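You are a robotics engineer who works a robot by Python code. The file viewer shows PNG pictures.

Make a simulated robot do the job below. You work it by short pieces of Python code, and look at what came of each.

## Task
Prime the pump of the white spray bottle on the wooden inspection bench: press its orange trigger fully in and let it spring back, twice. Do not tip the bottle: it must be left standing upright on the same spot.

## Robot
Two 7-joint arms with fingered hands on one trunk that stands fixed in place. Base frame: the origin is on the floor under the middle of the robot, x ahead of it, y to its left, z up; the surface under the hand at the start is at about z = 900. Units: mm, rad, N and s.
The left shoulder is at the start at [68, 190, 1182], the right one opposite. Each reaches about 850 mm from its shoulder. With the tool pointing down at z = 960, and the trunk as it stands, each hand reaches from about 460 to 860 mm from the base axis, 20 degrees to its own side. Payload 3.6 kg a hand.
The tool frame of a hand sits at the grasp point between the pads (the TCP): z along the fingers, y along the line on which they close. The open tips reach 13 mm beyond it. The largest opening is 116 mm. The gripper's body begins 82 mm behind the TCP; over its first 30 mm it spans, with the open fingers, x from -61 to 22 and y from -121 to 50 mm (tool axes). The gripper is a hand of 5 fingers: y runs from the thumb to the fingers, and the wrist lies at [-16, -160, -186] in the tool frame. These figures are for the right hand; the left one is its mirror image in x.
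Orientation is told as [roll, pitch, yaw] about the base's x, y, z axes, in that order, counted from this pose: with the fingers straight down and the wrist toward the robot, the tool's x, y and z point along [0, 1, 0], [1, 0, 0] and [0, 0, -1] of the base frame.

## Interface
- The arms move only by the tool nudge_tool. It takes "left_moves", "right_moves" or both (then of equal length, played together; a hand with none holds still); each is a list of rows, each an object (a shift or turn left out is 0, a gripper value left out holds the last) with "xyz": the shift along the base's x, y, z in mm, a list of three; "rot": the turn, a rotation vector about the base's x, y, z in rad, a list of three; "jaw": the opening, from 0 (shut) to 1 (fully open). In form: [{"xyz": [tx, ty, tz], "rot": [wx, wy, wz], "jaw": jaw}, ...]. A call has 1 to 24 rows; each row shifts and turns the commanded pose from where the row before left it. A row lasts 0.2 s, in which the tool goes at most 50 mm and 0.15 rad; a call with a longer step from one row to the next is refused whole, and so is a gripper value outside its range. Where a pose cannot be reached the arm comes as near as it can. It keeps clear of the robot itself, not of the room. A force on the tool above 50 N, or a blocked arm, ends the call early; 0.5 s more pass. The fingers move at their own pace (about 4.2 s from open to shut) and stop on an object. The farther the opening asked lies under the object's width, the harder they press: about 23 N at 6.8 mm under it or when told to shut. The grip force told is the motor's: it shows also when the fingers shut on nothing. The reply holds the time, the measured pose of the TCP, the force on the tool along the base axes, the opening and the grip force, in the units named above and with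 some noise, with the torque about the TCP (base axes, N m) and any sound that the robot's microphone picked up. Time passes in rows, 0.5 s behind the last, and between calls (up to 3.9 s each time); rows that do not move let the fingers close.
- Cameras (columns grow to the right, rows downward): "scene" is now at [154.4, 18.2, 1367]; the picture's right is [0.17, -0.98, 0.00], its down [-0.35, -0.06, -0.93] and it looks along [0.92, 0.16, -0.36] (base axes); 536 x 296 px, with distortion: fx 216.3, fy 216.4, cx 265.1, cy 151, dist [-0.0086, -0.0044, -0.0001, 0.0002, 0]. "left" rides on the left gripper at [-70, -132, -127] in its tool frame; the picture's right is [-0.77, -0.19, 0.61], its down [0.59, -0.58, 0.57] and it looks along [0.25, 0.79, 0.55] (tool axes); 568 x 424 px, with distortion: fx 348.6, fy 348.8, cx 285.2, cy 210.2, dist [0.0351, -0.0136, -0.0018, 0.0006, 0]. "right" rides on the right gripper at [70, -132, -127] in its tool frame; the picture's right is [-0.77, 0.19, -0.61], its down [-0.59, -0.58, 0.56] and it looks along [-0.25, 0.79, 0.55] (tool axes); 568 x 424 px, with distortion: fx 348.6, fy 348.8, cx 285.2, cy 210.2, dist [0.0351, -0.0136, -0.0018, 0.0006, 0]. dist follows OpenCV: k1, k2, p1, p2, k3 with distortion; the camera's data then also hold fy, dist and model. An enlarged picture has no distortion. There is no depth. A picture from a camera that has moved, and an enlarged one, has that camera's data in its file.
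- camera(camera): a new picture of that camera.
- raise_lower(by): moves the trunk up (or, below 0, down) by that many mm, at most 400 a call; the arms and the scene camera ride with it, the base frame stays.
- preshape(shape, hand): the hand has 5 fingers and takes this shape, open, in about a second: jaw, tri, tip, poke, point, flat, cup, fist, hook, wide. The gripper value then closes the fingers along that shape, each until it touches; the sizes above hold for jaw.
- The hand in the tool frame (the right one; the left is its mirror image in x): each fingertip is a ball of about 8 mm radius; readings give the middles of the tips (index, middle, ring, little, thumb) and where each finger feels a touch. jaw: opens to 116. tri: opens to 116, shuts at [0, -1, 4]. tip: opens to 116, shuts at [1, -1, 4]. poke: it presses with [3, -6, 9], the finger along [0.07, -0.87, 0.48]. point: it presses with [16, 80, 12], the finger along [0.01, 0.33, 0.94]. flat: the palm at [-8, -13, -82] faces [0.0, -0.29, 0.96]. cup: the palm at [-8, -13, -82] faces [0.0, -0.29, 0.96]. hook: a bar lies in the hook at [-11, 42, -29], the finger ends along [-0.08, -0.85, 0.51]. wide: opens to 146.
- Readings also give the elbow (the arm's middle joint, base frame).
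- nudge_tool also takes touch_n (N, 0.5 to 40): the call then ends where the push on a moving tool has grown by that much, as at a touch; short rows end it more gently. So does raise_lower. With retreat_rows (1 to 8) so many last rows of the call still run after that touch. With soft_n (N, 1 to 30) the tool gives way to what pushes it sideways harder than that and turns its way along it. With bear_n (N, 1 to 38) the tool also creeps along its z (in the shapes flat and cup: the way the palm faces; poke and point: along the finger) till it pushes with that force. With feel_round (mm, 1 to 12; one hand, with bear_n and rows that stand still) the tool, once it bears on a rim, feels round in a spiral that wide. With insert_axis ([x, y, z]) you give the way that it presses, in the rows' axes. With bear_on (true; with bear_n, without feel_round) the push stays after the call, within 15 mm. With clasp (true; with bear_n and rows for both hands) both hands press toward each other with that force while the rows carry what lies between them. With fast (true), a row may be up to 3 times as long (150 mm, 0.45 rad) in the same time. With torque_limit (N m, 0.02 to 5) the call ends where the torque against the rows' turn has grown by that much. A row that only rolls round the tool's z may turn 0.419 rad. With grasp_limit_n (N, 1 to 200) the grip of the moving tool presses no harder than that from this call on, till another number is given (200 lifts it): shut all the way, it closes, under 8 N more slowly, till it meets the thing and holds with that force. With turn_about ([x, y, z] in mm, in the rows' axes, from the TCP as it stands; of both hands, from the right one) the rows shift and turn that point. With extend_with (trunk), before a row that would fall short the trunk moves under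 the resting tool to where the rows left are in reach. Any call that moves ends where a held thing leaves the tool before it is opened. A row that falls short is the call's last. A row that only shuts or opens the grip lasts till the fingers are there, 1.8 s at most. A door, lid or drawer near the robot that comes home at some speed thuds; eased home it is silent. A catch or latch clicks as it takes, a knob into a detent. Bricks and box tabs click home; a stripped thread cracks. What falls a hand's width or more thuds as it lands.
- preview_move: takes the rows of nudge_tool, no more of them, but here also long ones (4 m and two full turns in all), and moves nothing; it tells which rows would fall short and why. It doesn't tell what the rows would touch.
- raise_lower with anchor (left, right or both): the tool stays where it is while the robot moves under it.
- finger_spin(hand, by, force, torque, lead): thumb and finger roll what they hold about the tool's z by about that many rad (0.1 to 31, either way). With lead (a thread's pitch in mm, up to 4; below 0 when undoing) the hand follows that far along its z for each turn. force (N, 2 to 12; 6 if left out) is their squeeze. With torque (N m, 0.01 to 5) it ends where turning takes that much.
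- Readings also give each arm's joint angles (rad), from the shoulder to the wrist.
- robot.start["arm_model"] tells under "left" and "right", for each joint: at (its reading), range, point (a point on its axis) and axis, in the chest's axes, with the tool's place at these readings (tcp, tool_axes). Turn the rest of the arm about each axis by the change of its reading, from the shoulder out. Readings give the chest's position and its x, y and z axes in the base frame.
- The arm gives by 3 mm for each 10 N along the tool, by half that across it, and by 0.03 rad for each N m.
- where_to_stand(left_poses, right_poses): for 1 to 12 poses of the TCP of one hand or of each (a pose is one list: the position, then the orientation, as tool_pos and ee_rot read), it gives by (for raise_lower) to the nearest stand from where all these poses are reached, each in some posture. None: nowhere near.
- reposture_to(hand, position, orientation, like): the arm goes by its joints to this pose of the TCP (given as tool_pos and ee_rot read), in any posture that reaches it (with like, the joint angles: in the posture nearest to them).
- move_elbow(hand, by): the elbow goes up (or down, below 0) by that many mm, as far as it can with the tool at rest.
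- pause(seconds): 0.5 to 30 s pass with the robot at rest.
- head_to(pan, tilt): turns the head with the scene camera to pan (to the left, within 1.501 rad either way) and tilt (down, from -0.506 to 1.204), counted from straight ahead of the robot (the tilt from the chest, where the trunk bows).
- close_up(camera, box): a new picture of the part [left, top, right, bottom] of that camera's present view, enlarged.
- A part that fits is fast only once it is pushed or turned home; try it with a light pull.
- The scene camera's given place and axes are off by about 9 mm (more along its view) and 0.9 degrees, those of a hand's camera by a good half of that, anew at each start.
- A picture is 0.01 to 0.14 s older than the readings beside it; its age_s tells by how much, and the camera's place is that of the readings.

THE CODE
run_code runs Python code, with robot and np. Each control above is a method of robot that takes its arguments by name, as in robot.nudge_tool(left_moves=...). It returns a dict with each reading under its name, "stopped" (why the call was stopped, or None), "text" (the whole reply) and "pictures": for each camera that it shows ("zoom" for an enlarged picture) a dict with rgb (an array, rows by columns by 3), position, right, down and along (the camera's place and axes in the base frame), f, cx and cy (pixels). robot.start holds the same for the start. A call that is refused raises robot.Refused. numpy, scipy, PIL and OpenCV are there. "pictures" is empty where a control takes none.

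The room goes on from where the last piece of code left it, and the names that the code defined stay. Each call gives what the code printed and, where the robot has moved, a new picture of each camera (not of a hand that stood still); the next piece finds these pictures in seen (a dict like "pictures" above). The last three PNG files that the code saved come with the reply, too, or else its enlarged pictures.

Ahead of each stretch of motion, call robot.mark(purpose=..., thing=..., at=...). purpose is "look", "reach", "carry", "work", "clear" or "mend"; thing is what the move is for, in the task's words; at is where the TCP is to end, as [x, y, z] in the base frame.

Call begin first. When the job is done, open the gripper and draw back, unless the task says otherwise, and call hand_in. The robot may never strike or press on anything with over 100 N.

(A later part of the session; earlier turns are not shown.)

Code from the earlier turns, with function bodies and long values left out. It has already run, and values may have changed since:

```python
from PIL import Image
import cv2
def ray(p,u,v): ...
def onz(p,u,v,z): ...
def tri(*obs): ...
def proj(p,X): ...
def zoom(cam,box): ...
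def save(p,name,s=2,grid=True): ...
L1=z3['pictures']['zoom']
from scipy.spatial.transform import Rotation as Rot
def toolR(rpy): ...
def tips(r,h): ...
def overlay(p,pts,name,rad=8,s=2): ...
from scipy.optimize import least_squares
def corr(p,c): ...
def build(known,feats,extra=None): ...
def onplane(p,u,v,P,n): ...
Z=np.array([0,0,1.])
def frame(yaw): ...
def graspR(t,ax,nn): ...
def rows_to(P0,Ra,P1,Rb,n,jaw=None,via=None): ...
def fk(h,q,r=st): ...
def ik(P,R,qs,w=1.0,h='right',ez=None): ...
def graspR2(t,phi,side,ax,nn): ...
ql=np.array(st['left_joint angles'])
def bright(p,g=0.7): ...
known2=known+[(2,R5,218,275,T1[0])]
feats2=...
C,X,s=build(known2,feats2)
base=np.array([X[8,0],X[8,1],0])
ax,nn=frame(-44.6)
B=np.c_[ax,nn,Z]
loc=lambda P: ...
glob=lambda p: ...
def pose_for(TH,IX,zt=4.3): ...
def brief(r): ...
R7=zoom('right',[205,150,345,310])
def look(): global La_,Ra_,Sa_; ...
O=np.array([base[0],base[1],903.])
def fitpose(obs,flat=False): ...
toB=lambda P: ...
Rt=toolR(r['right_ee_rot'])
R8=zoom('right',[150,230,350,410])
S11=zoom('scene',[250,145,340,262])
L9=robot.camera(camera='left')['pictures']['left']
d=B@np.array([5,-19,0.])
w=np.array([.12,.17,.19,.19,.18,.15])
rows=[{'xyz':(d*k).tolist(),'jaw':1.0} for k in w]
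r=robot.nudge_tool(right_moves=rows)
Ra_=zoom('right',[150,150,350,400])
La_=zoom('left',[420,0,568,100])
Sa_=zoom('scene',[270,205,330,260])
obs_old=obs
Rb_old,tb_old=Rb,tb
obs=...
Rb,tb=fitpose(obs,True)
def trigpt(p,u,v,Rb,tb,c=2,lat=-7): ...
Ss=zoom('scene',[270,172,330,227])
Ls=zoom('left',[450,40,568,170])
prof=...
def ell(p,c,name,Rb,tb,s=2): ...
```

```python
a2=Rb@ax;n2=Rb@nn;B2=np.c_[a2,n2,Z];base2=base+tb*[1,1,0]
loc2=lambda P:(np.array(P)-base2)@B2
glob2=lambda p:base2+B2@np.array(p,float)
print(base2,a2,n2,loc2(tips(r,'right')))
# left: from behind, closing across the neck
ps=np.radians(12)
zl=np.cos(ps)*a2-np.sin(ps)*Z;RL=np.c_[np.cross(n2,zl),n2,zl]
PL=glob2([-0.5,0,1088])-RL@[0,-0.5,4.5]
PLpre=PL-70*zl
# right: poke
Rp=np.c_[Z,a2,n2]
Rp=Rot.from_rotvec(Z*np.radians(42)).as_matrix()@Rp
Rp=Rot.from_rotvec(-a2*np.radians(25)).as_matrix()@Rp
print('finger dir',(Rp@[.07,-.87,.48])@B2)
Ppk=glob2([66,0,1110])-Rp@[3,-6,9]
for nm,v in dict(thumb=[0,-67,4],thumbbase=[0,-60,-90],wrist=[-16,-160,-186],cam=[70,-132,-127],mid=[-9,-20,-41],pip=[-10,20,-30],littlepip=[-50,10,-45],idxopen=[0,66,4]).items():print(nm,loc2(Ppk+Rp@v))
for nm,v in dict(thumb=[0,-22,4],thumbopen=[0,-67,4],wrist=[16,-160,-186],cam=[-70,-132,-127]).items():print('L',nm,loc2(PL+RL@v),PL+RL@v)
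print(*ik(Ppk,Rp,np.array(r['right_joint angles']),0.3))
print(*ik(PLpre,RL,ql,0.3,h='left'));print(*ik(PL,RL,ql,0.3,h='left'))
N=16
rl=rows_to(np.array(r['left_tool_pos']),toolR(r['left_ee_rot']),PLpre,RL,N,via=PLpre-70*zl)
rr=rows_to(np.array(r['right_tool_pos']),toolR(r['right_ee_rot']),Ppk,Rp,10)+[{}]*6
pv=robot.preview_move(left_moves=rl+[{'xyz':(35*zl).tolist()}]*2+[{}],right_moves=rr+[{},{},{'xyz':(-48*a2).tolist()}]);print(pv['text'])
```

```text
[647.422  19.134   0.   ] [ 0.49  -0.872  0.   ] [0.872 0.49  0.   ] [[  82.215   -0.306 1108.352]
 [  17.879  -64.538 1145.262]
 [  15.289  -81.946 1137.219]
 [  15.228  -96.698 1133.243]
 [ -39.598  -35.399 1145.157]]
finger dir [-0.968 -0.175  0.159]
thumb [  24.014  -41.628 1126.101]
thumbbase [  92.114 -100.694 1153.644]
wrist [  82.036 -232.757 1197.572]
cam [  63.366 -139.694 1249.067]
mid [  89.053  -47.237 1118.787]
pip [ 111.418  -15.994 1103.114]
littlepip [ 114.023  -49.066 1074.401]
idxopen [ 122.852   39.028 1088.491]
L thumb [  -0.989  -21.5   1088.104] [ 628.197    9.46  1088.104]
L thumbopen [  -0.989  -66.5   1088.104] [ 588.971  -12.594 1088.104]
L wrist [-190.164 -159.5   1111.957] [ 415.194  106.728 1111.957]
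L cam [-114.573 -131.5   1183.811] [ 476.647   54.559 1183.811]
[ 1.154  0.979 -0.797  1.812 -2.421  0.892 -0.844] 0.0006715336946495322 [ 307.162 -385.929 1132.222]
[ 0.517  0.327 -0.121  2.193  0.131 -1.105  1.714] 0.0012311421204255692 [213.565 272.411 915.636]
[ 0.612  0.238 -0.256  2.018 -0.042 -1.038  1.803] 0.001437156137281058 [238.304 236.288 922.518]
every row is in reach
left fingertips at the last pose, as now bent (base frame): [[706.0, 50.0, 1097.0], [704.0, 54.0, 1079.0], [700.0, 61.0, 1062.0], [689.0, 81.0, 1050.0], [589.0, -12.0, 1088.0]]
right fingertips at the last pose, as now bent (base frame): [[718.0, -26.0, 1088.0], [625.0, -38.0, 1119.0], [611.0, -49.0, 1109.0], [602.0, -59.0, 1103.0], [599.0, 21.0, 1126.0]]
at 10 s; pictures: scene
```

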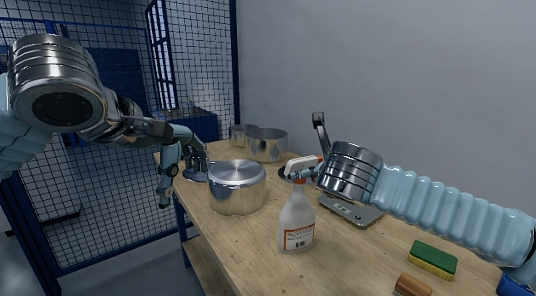

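```python
robot.mark(purpose='reach',thing='neck of the white spray bottle',at=PL.tolist())
r=robot.preshape(shape='tri',hand='left')
print(r['left_fingertips'],r['left_grip_width'])
print(loc2(PL+np.array(r['left_fingertips'])@RL.T))
p=zoom('scene',[140,125,230,215]);save(bright(p),'a.png')
```

```text
[[-10.4, 66.1, 5.4], [10.1, 66.0, 4.7], [26.9, -24.4, -45.4], [37.3, -29.1, -52.8], [-0.7, -67.5, 3.9]] 106.8
[[   2.543   66.6   1097.986]
 [  -2.404   66.5   1078.079]
 [ -54.902  -23.9   1072.063]
 [ -64.303  -28.6   1063.428]
 [  -0.941  -67.    1088.809]]
at 11 s; pictures: scene, left, a.png
```

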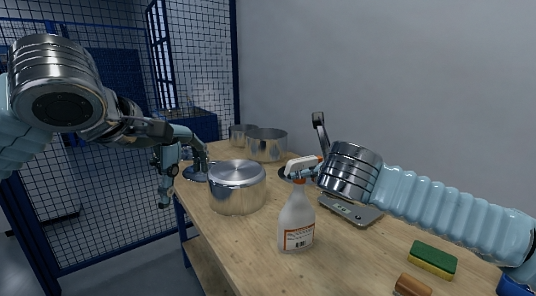

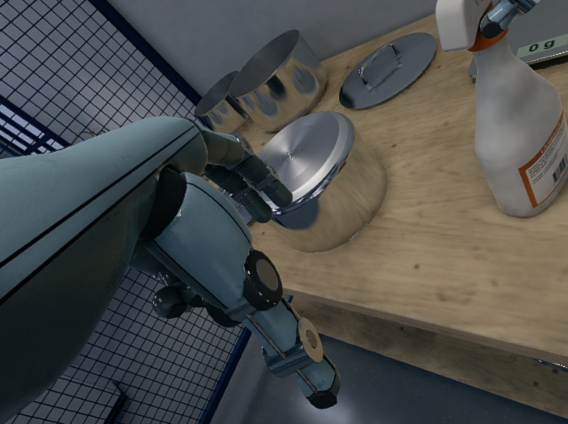

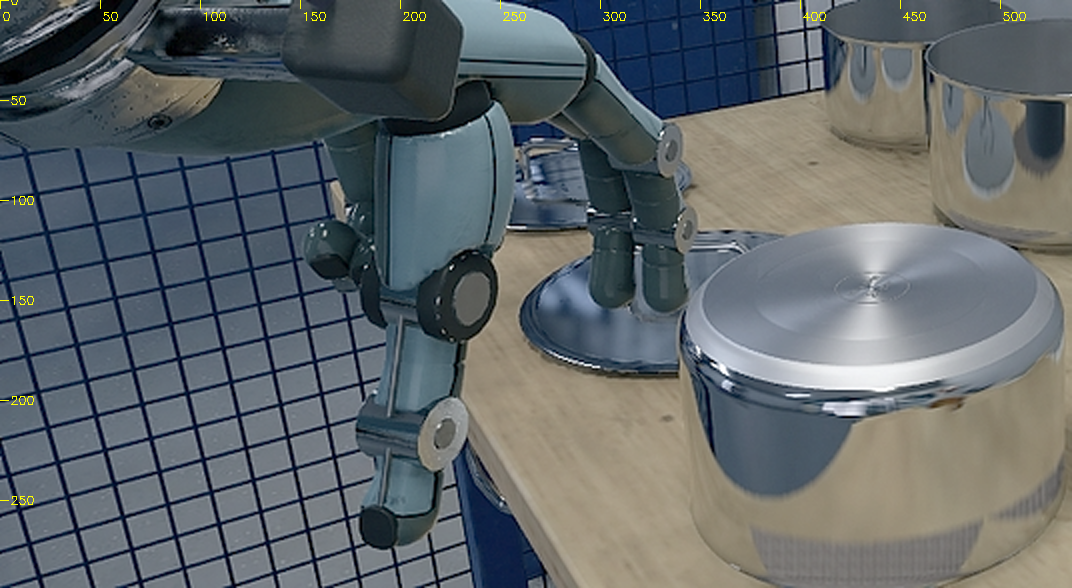

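```python
def brief2(r,hands=('left','right')):
    print('t',r['t'],'stopped',r['stopped'])
    for k in r:
        if k not in('pictures','text','t','stopped') and not k.startswith(('chest','trunk','head')) and 'allow' not in k and not (k.startswith('left') and 'left' not in hands) and not (k.startswith('right') and 'right' not in hands):print('  ',k,r[k])
    for h in hands:
        print('  ',h,'tips loc2',loc2(tips(r,h)).round(1).tolist(),'F loc2',(np.array(r[h+'_wrist_force'])@B2).round(1))
        if h+'_touch' in r:
            print('  ',h,'touch loc2',[None if t is None else loc2(np.array(r[h+'_tool_pos'])+toolR(r[h+'_ee_rot'])@t).round(1).tolist() for t in r[h+'_touch']])
PLpre=PL-35*zl
rl=rows_to(np.array(r['left_tool_pos']),toolR(r['left_ee_rot']),PLpre,RL,16,jaw=0.55,via=PLpre-90*zl)
rr=rows_to(np.array(r['right_tool_pos']),toolR(r['right_ee_rot']),Ppk,Rp,12,via=(np.array(r['right_tool_pos'])+Ppk)/2-8*n2)+[{}]*4
pv=robot.preview_move(left_moves=rl,right_moves=rr);print(pv['text'])
if 'every row is in reach' in pv['text']:
    r=robot.nudge_tool(left_moves=rl,right_moves=rr)
    if r['stopped'] is None:
        robot.mark(purpose='reach',thing='orange trigger of the white spray bottle',at=(Ppk-20*a2).tolist())
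        r=robot.preshape(shape='poke',hand='right')
    brief2(r)
```

```text
every row is in reach
left fingertips at the last pose, as now bent (base frame): [[690.0, 80.0, 1105.0], [688.0, 83.0, 1086.0], [581.0, 86.0, 1081.0], [573.0, 94.0, 1072.0], [573.0, 18.0, 1096.0]]
right fingertips at the last pose, as now bent (base frame): [[741.0, -69.0, 1088.0], [649.0, -81.0, 1119.0], [635.0, -91.0, 1109.0], [626.0, -102.0, 1103.0], [623.0, -21.0, 1126.0]]
t 17.3 stopped None
   left_tool_pos [629.8, 52.7, 1095.7]
   left_ee_rot [-1.359, -0.006, 0.515]
   left_wrist_force [-0.4, -0.1, -0.4]
   left_ft_torque [-0.01, -0.01, 0.0]
   left_grip_width 64.1
   left_grip_force 0.1
   left_shape tri
   left_fingertips [[-9.7, 40.7, 4.6], [10.9, 39.4, 4.4], [25.1, -27.1, -51.0], [37.8, -28.9, -60.1], [-0.1, -41.3, 4.8]]
   left_joint angles [0.602, 0.438, -0.304, 2.115, 0.024, -1.068, 1.953]
   left_elbow [238.7, 294.7, 940.0]
   right_tool_pos [681.3, -49.2, 1108.8]
   right_ee_rot [1.23, 0.284, -0.379]
   right_wrist_force [-0.1, 0.1, -0.5]
   right_ft_torque [-0.01, 0.01, -0.02]
   right_grip_width 0.2
   right_grip_force 0.1
   right_shape poke
   right_fingertips [[1.6, 4.8, 6.4], [-9.7, -18.6, -34.4], [-26.0, -25.6, -47.6], [-39.3, -27.7, -51.1], [10.1, -4.9, -39.6]]
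   right_joint angles [1.157, 0.979, -0.798, 1.82, -2.429, 0.904, -0.836]
   right_elbow [309.4, -386.1, 1130.9]
   left tips loc2 [[-31.5, 41.8, 1104.5], [-36.0, 40.6, 1084.4], [-93.0, -26.1, 1081.7], [-104.5, -27.9, 1071.2], [-33.1, -40.2, 1094.5]] F loc2 [-0.1 -0.4 -0.4]
   right tips loc2 [[75.5, 3.9, 1106.8], [85.2, -42.5, 1116.3], [88.8, -62.6, 1107.7], [89.7, -71.9, 1097.4], [98.8, -29.3, 1132.0]] F loc2 [-0.1 -0.  -0.5]
at 17 s; pictures: scene, right, left
```

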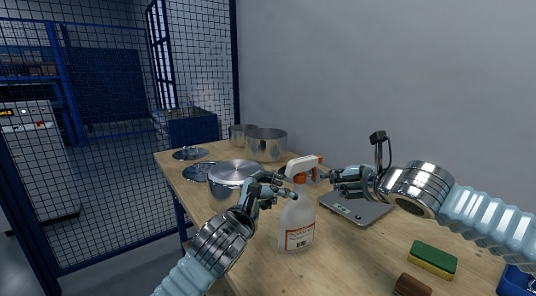

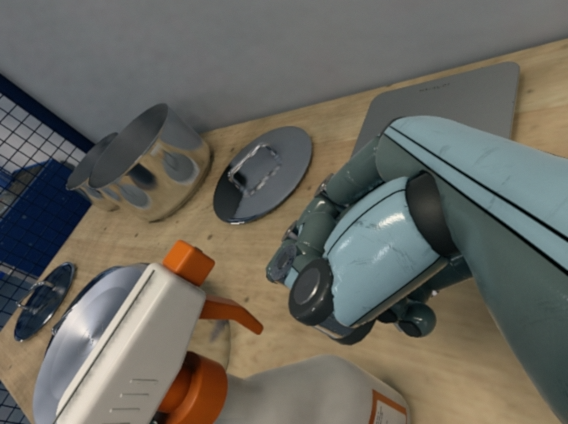

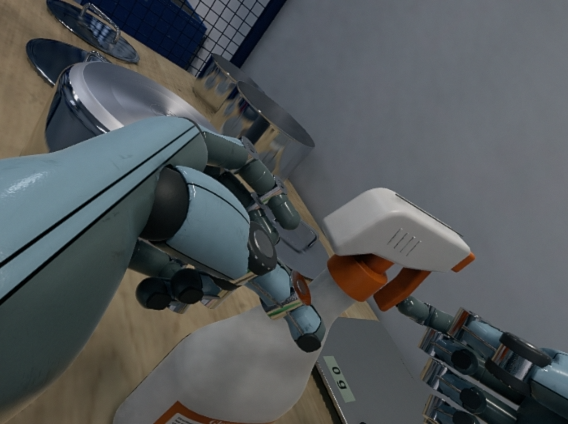

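```python
r5=r
Xn=lambda idx:[Rb@(X[i]-O)+O+tb for i in idx]
L10=zoom('left',[290,175,490,325]);overlay(corr(L10,C[1]),Xn(range(10,22))+Xn([8]),'a.png',rad=0.6,s=3)
R10=zoom('right',[50,230,300,424]);overlay(corr(R10,C[2]),Xn(range(10,22))+Xn([8]),'b.png',rad=0.6,s=3)
S12=zoom('scene',[255,145,355,210]);overlay(corr(S12,C[0]),list(tips(r,'left')[[0,1,4]])+[tips(r,'right')[0]],'c.png',s=3)
```

```text
at 18 s; pictures: a.png, b.png, c.png
```

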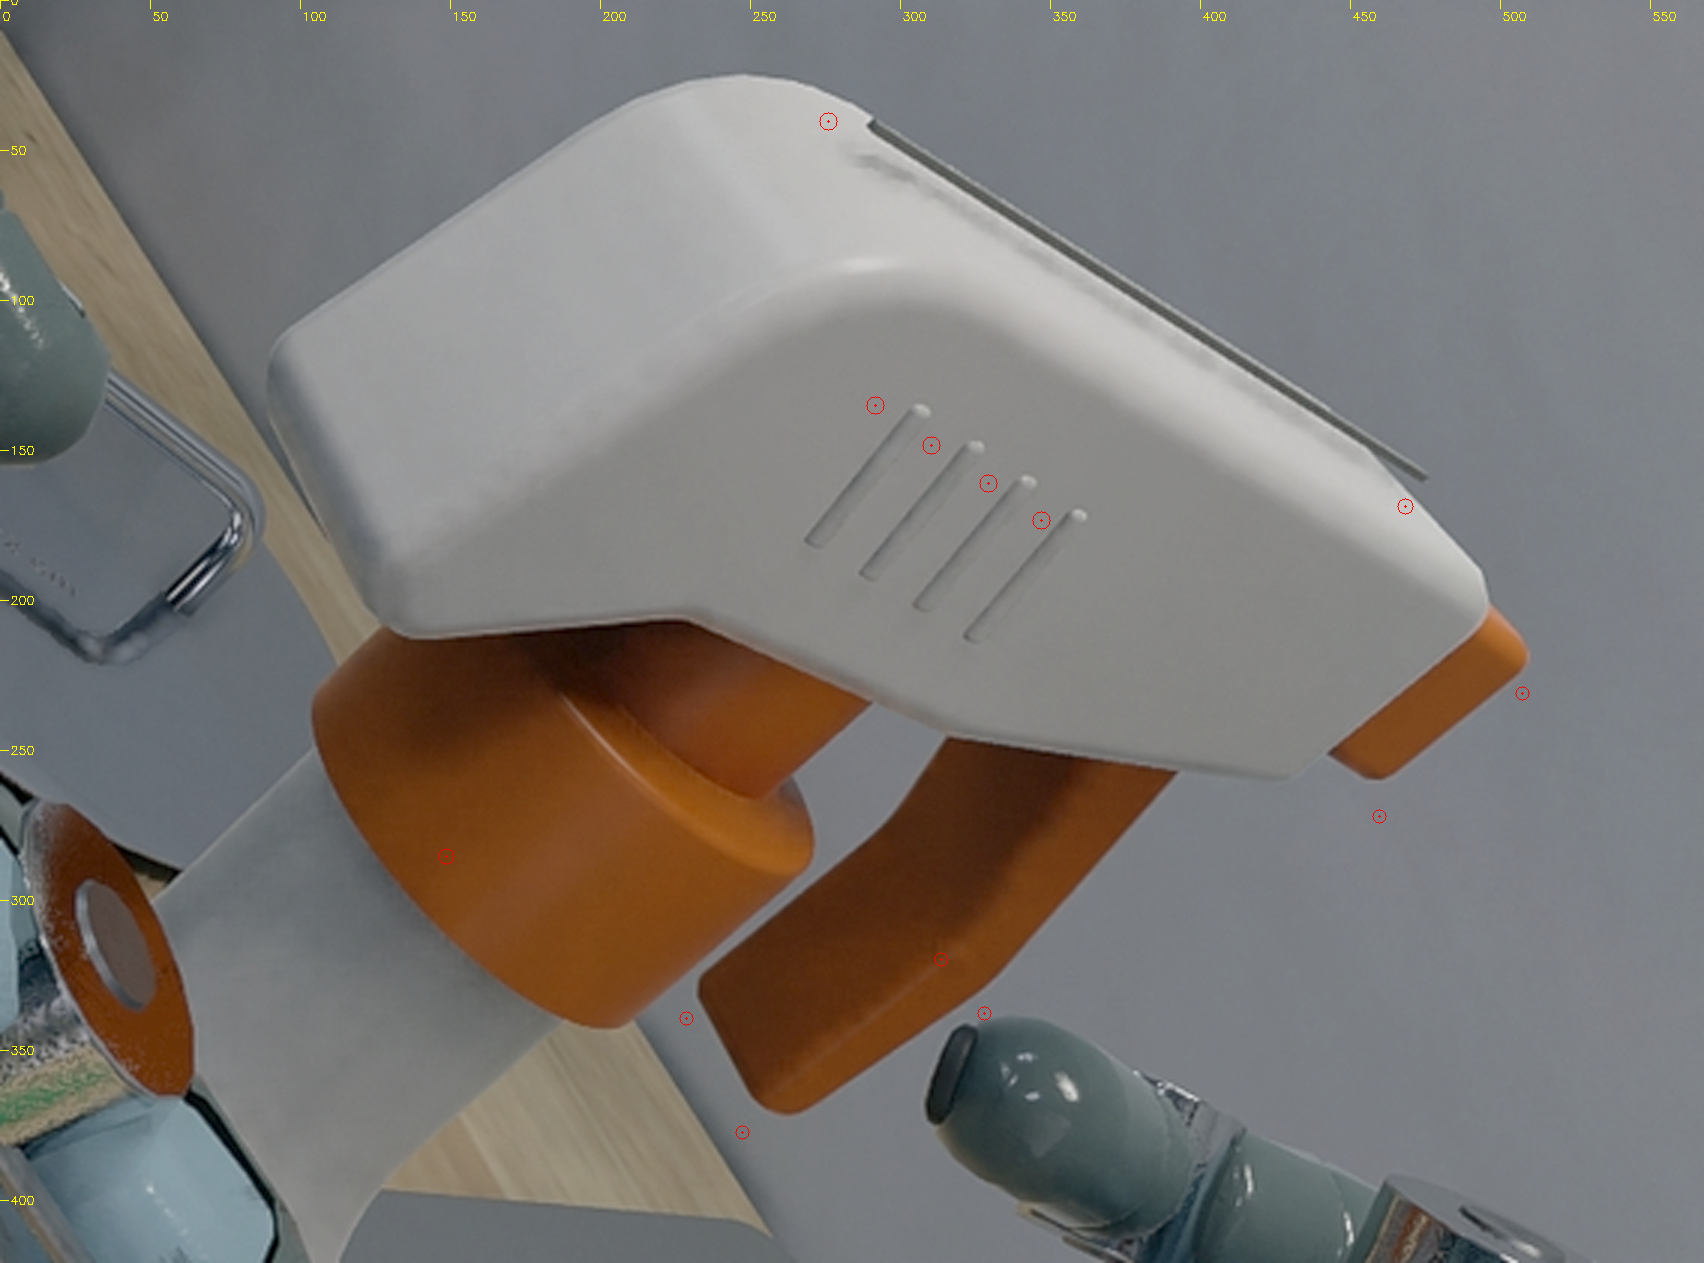

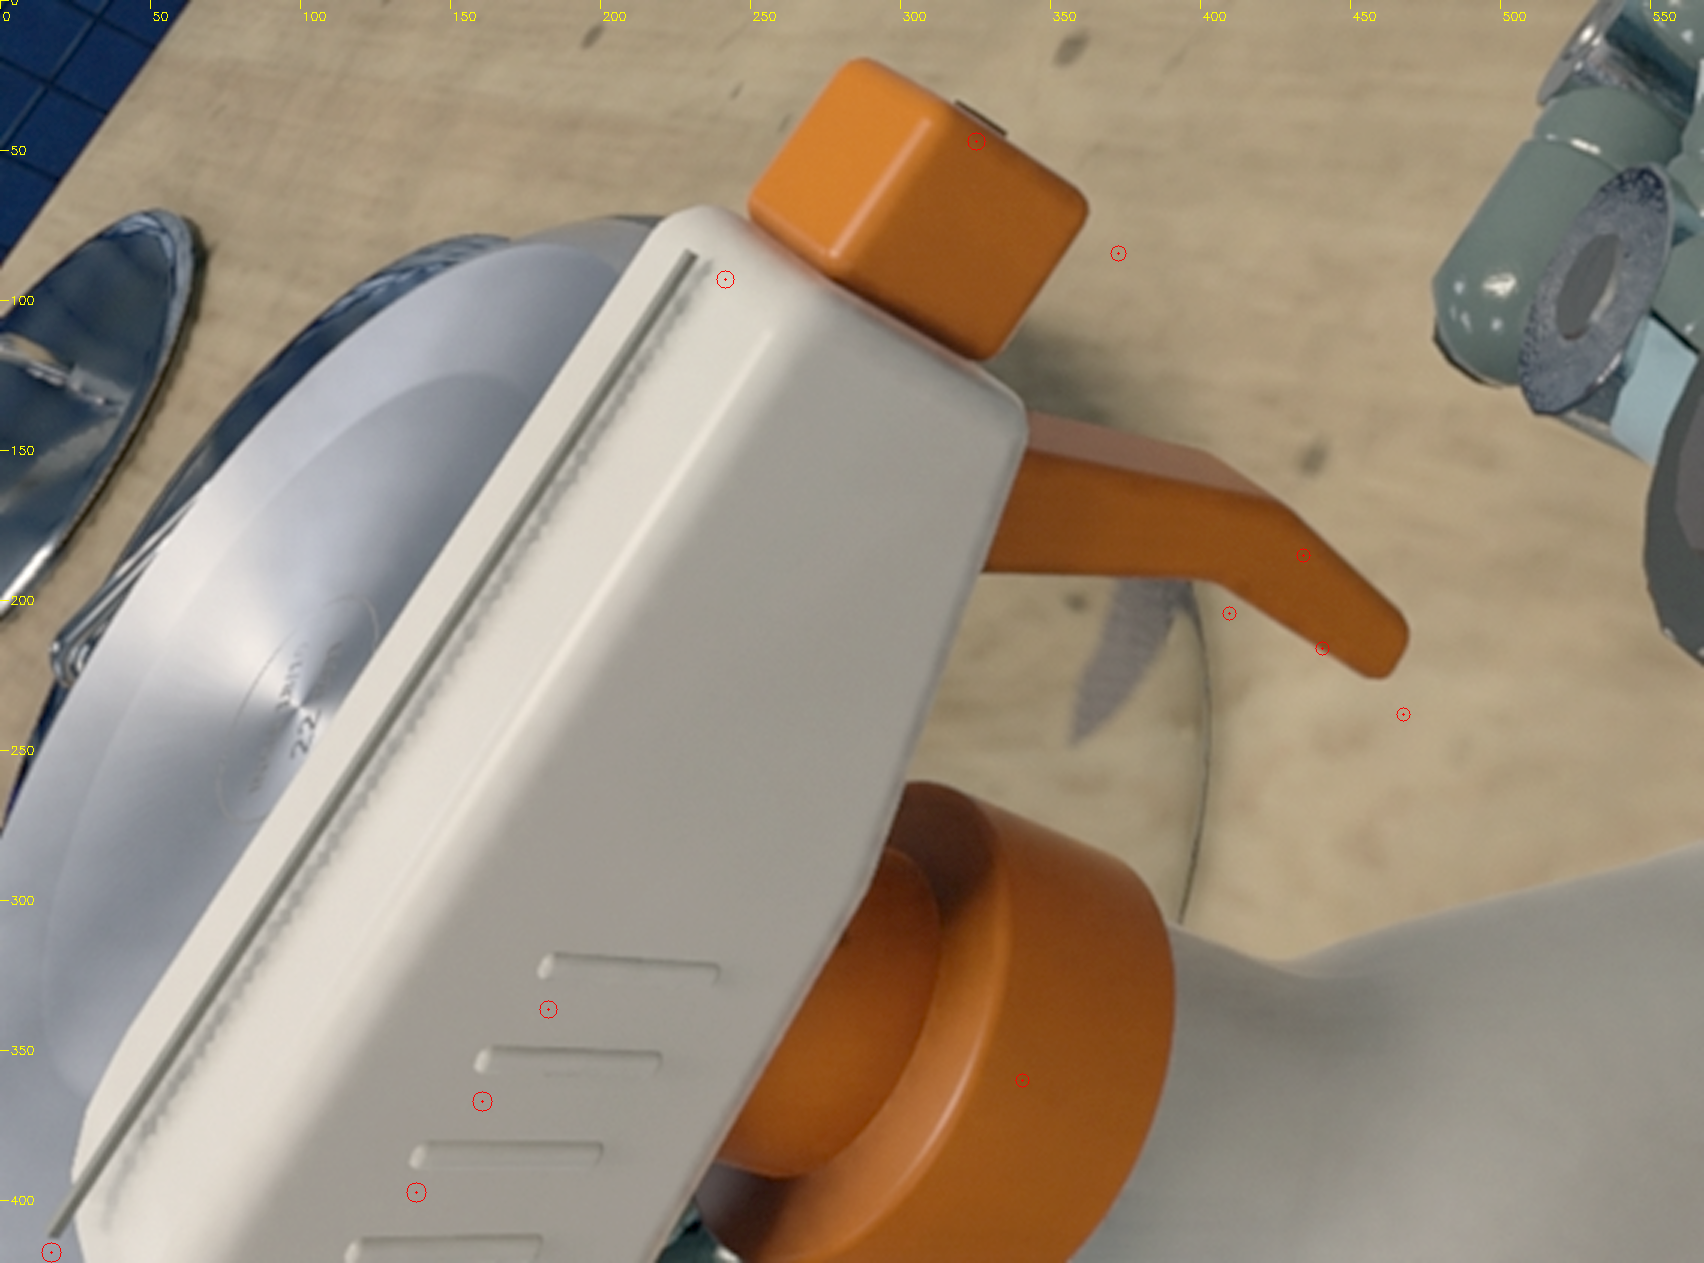

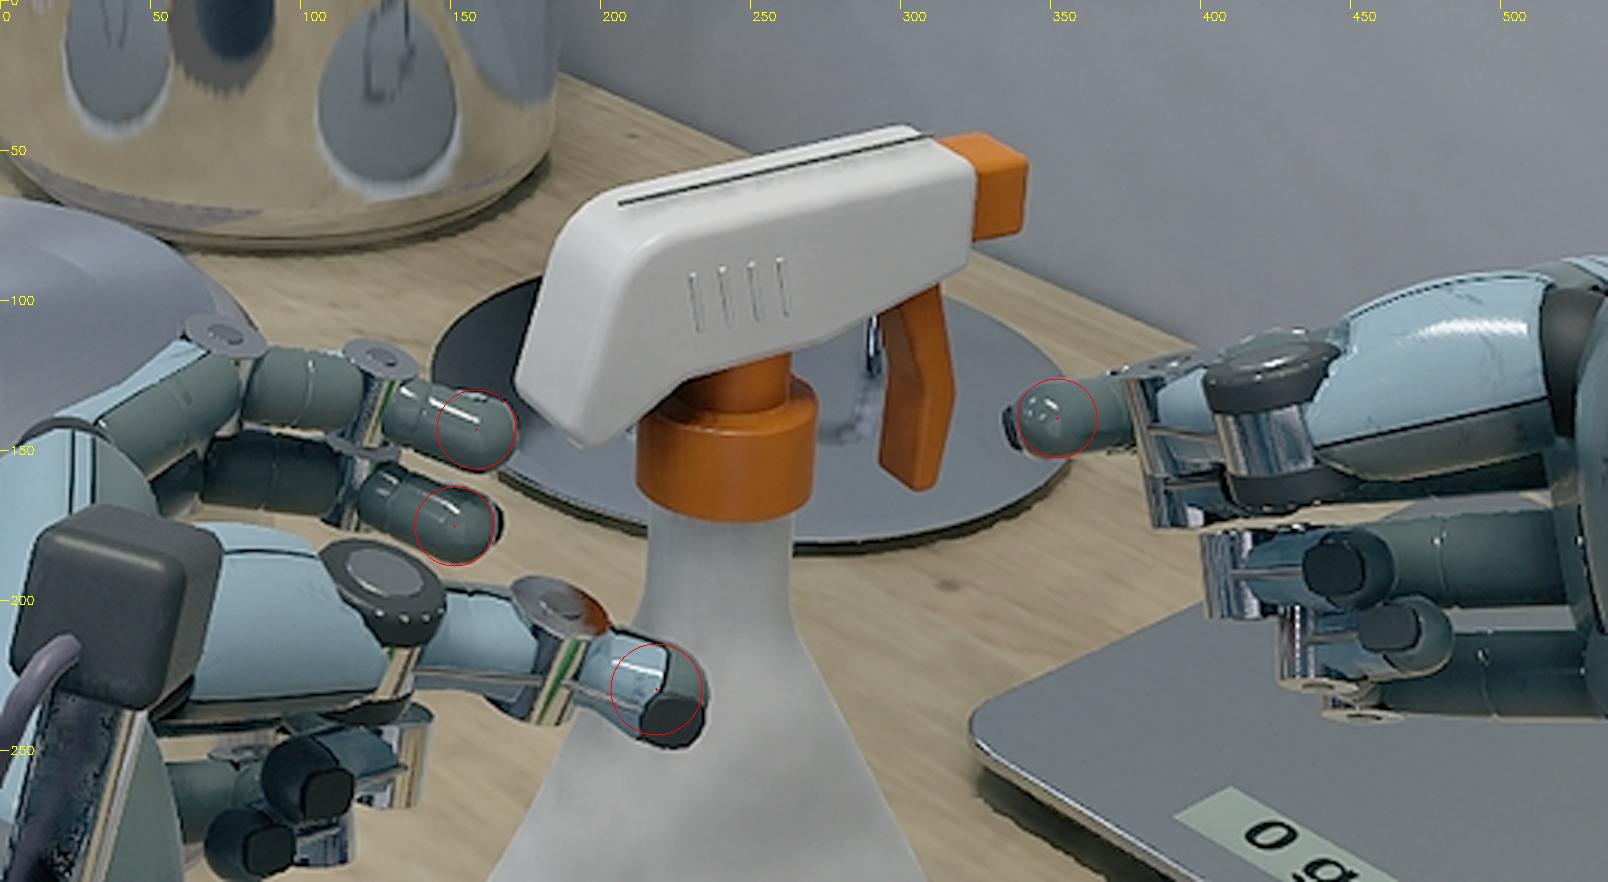

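```python
L11=zoom('left',[240,165,360,255]);overlay(corr(L11,C[1]),tips(r,'left')[:2],'a.png')
R11=zoom('right',[240,215,350,305]);overlay(corr(R11,C[2]),tips(r,'right')[:1],'b.png')
L12=zoom('left',[360,260,470,345]);overlay(corr(L12,C[1]),tips(r,'right')[:1],'c.png')
for p in (L10,L11,L12,R10,R11,S12):print(p['position'])
```

```text
[ 459.5   83.  1190.4]
[ 459.5   83.  1190.4]
[ 459.5   83.  1190.4]
[ 555.5 -102.  1248.9]
[ 555.5 -102.  1248.9]
[ 154.5   18.1 1366.9]
at 18 s; pictures: a.png, b.png, c.png
```

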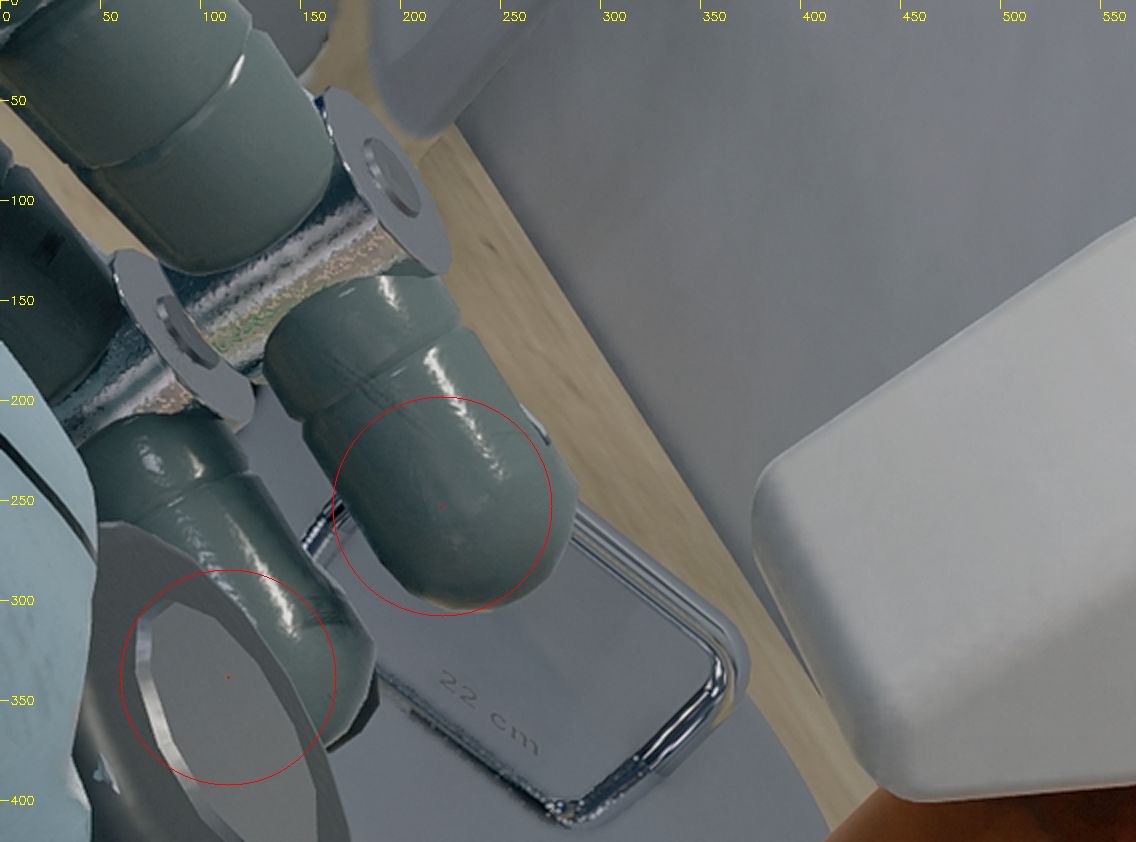

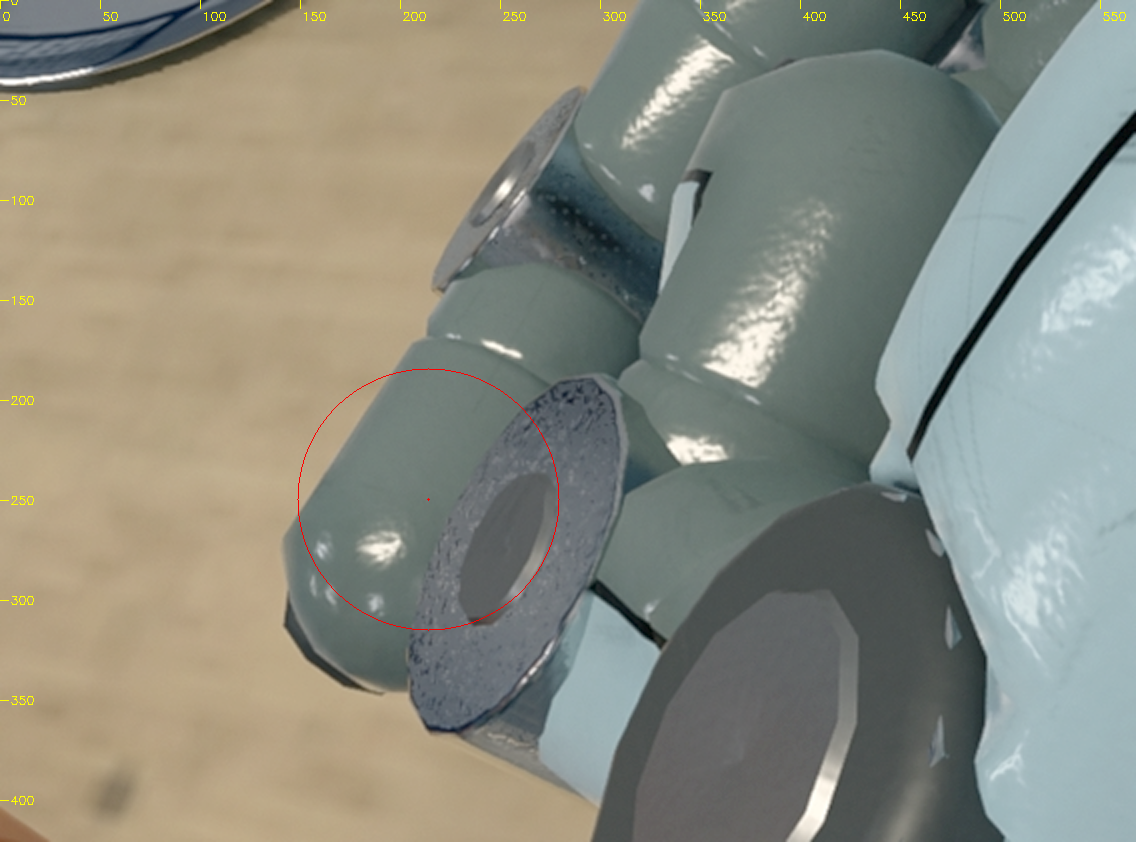

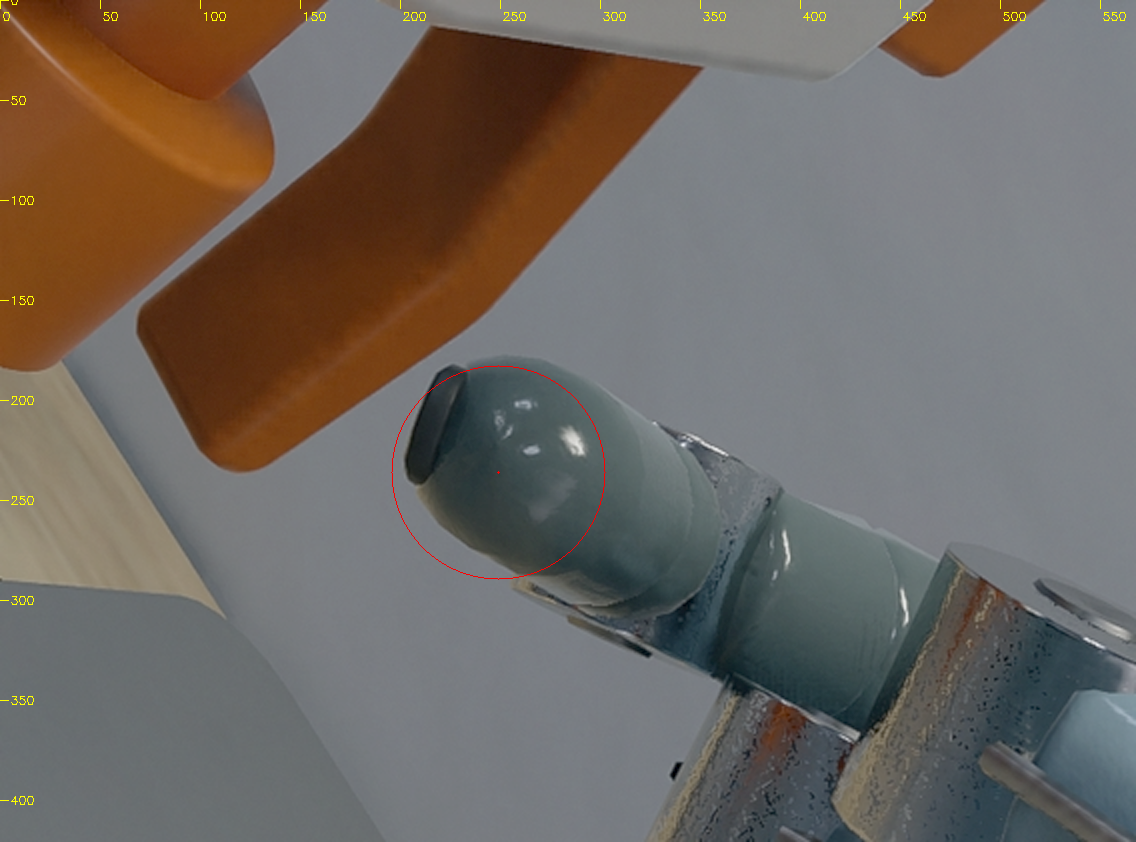

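```python
k=1/3
O1=[(c,p,u,v,i,0) for i,f in enumerate(feats2) for c,p,u,v in f]
O1+=[(2,R7,u*k,v*k,i,0) for u,v,i in [(469,1163,10),(620,214,11),(783,1069,12),(795,973,13),(807,881,14),(817,792,15),(778,72,20),(872,205,21),(985,793,16),(1117,768,17)]]
O1+=[o+(1,) for o in obs]
O1+=[(1,L10,u*k,v*k,i,1) for u,v,i in [(871,123,10),(1425,476,11),(921,411,12),(975,447,13),(1027,482,14),(1078,515,15),(700,985,16),(768,1108,17),(1528,657,20),(1380,778,21),(990,980,18)]]
O1+=[(2,R10,u*k,v*k,i,1) for u,v,i in [(54,1236,10),(692,254,11),(352,1251,12),(417,1157,13),(482,1061,14),(545,967,15),(933,115,20),(1087,210,21),(1382,678,17),(1280,503,18),(1215,577,19)]]
O1+=[(0,S12,u*k,v*k,i,1) for u,v,i in [(620,203,10),(932,136,11),(692,275,12),(722,268,13),(751,263,14),(781,257,15),(880,462,16),(916,490,17),(955,385,18)]]
O1+=[(2,R7,1257*k,490*k,3,0),(2,R7,1587*k,308*k,1,0),(2,Ra_,392,115,3,0),(2,Ra_,461.5,77.5,1,0)]
TL5=tips(r5,'left');TR5=tips(r5,'right')
K=known2+[(1,L11,235,251,TL5[0]),(1,L12,256,229,TR5[0]),(2,R11,205,275,TR5[0]),(0,S12,352,140,TR5[0]),(0,S12,159,143,TL5[0]),(0,S12,152,175,TL5[1])]
views={}
for o in O1+K:views.setdefault((o[0],)+tuple(np.round(o[1]['position']/5)) if o[0] else (0,),len(views))
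vid=lambda o:views[(o[0],)+tuple(np.round(o[1]['position']/5)) if o[0] else (0,)]
nv=len(views);nX=len(X);print(nv)
def unpack(x):
    return x[:18].reshape(3,6),x[18:18+6*nv].reshape(nv,6),x[18+6*nv:21+6*nv],x[21+6*nv:].reshape(-1,3)
def res(x):
    Cc,V,m,XX=unpack(x);out=list(Cc[0]/[4.5,4.5,7,.009,.009,.009])
    for i in (1,2): out+=list(Cc[i]/[2.7,2.7,4.5,.0055,.0055,.0055])
    out+=list((V/[.6,.6,.6,.0015,.0015,.0015]).ravel())
    Rm=Rot.from_rotvec([0,0,m[2]]).as_matrix()
    for o in O1:
        c,p,u,v,i,mv=o;P=XX[i]
        if mv:P=Rm@(P-O)+O+[m[0],m[1],0]
        q=corr(p,Cc[c]+V[vid(o)]);d=(P-q['position'])@q['along']
        out+=list((proj(q,P)[0]-[u-.5,v-.5])*d/p['f']/(0.8 if i>=16 or i in(8,9) else 0.3))
    for o in K:
        c,p,u,v,P=o;q=corr(p,Cc[c]+V[vid(o)]);d=(P-q['position'])@q['along']
        out+=list((proj(q,P)[0]-[u-.5,v-.5])*d/p['f']/2.0)
    out+=list((XX[:4,2]-XX[:4,2].mean())/0.3)+list((XX[4,:2]-XX[5,:2])/0.5)+[(XX[4,2]-XX[7,2])/0.5]
    return np.array(out)
x0=np.r_[C.ravel(),np.zeros(6*nv),tb[0],tb[1],np.radians(-16),X.ravel()]
s=least_squares(res,x0,x_scale='jac',max_nfev=12)
Cn,V,m,Xnew=unpack(s.x);print(s.cost,len(s.fun));print(Cn,V,m,np.degrees(m[2]),sep='\n')
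Rm=Rot.from_rotvec([0,0,m[2]]).as_matrix()
for i in [4,5,7,8]+list(range(10,22)):print(i,loc2(Rm@(Xnew[i]-O)+O+[m[0],m[1],0]))
```

```text
8
107.32893623413034 325
[[ -3.68   -2.432   2.223   0.005   0.006  -0.005]
 [ -3.547   2.735 -10.802  -0.005   0.011  -0.005]
 [ -1.734   1.078   4.376  -0.005   0.005  -0.006]]
[[-0.065 -0.043  0.016  0.     0.    -0.   ]
 [ 0.297  0.093 -0.193  0.     0.    -0.001]
 [ 0.114  0.169 -0.337  0.001  0.001 -0.   ]
 [-0.45  -0.328  0.326  0.001 -0.002 -0.   ]
 [ 0.582  0.487  0.274  0.    -0.001 -0.   ]
 [-0.61  -0.898  0.429 -0.001  0.002 -0.001]
 [-0.472  0.042  0.001 -0.001  0.     0.   ]
 [ 0.279  0.623 -0.614 -0.001  0.001  0.001]]
[-0.642  5.58  -0.256]
-14.676854759105396
4 [-42.167 -18.232 984.458]
5 [-42.096 -18.581 915.002]
7 [ 48.288 -17.581 983.709]
8 [   2.02     2.087 1107.267]
10 [ -23.307    1.258 1167.393]
11 [  41.369    1.964 1171.421]
12 [ -14.502  -10.706 1157.255]
13 [  -8.623  -10.68  1157.41 ]
14 [  -2.684  -10.569 1157.428]
15 [   3.295  -10.456 1157.525]
16 [  39.815    7.946 1101.296]
17 [  40.078   -4.145 1101.658]
18 [  47.341   -3.506 1121.188]
19 [  40.439   -3.153 1122.77 ]
20 [  57.293   -5.015 1166.763]
21 [  57.532   -5.015 1152.428]
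at 18 s; pictures: none, as the robot has not moved
```

```python
C=Cn;X=Xnew
Xc=np.array([Rm@(P-O)+O+[m[0],m[1],0] for P in X])   # bottle points as it stands now
d=B2@np.array([34.2,1.3,-6.2])
robot.mark(purpose='reach',thing='neck of the white spray bottle',at=(np.array(r['left_tool_pos'])+d).tolist())
w=[.2,.3,.3,.2];jw=[58,52,46,40]
rows=[{'xyz':(d*a).tolist(),'jaw':b/116} for a,b in zip(w,jw)]+[{'jaw':36/116},{'jaw':0.0},{},{}]
Sb1=zoom('scene',[270,205,330,260]);Sh1=zoom('scene',[255,145,355,210])
r=robot.nudge_tool(left_moves=rows,grasp_limit_n=5);brief2(r,('left',))
def look2():
    global Sh,Sb,Lh,Rh
    Sh=zoom('scene',[255,145,355,210]);Sb=zoom('scene',[270,205,330,260])
    Lh=zoom('left',[250,170,490,380]);Rh=zoom('right',[50,180,350,424])
    overlay(corr(Sh,C[0]),Xc[10:20],'a.png',rad=0.6,s=2);overlay(corr(Sb,C[0]),Xc[4:8],'b.png',rad=0.6,s=2)
    Image.fromarray(np.vstack([np.array(Image.open('a.png')),np.array(Image.open('b.png'))])).save('a.png')
    overlay(corr(Lh,C[1]),Xc[10:22],'b.png',rad=0.6,s=2);overlay(corr(Rh,C[2]),Xc[10:22],'c.png',rad=0.6,s=2)
look2()
```

```text
t 20.9 stopped None
   left_tool_pos [647.8, 24.3, 1089.8]
   left_ee_rot [-1.359, -0.006, 0.515]
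   left_wrist_force [0.4, -0.4, -0.3]
   left_mean force [-0.66, -0.56, -0.15]
   left_ft_torque [-0.01, -0.03, -0.01]
   left_grip_width 26.6
   left_grip_force 5.4
   left_shape tri
   left_fingertips [[-9.0, 19.8, 4.0], [9.0, 20.7, 3.8], [24.7, -26.0, -62.9], [37.2, -26.4, -69.6], [0.1, -22.0, 3.2]]
   left_touch [[-9.4, 14.2, 3.3], [9.0, 14.0, 5.8], None, None, [-0.2, -14.4, 0.8]]
   left_joint angles [0.653, 0.36, -0.344, 2.012, -0.045, -1.04, 1.958]
   left_elbow [250.3, 266.1, 939.8]
   left tips loc2 [[1.4, 22.6, 1097.9], [-2.6, 23.6, 1080.3], [-70.9, -23.3, 1078.7], [-80.1, -23.6, 1067.9], [-1.1, -19.1, 1088.9]] F loc2 [ 0.5  0.2 -0.3]
   left touch loc2 [[0.8, 17.0, 1098.4], [-0.6, 16.9, 1079.9], None, None, [-3.5, -11.5, 1089.7]]
at 21 s; pictures: scene, left, a.png, b.png, c.png
```

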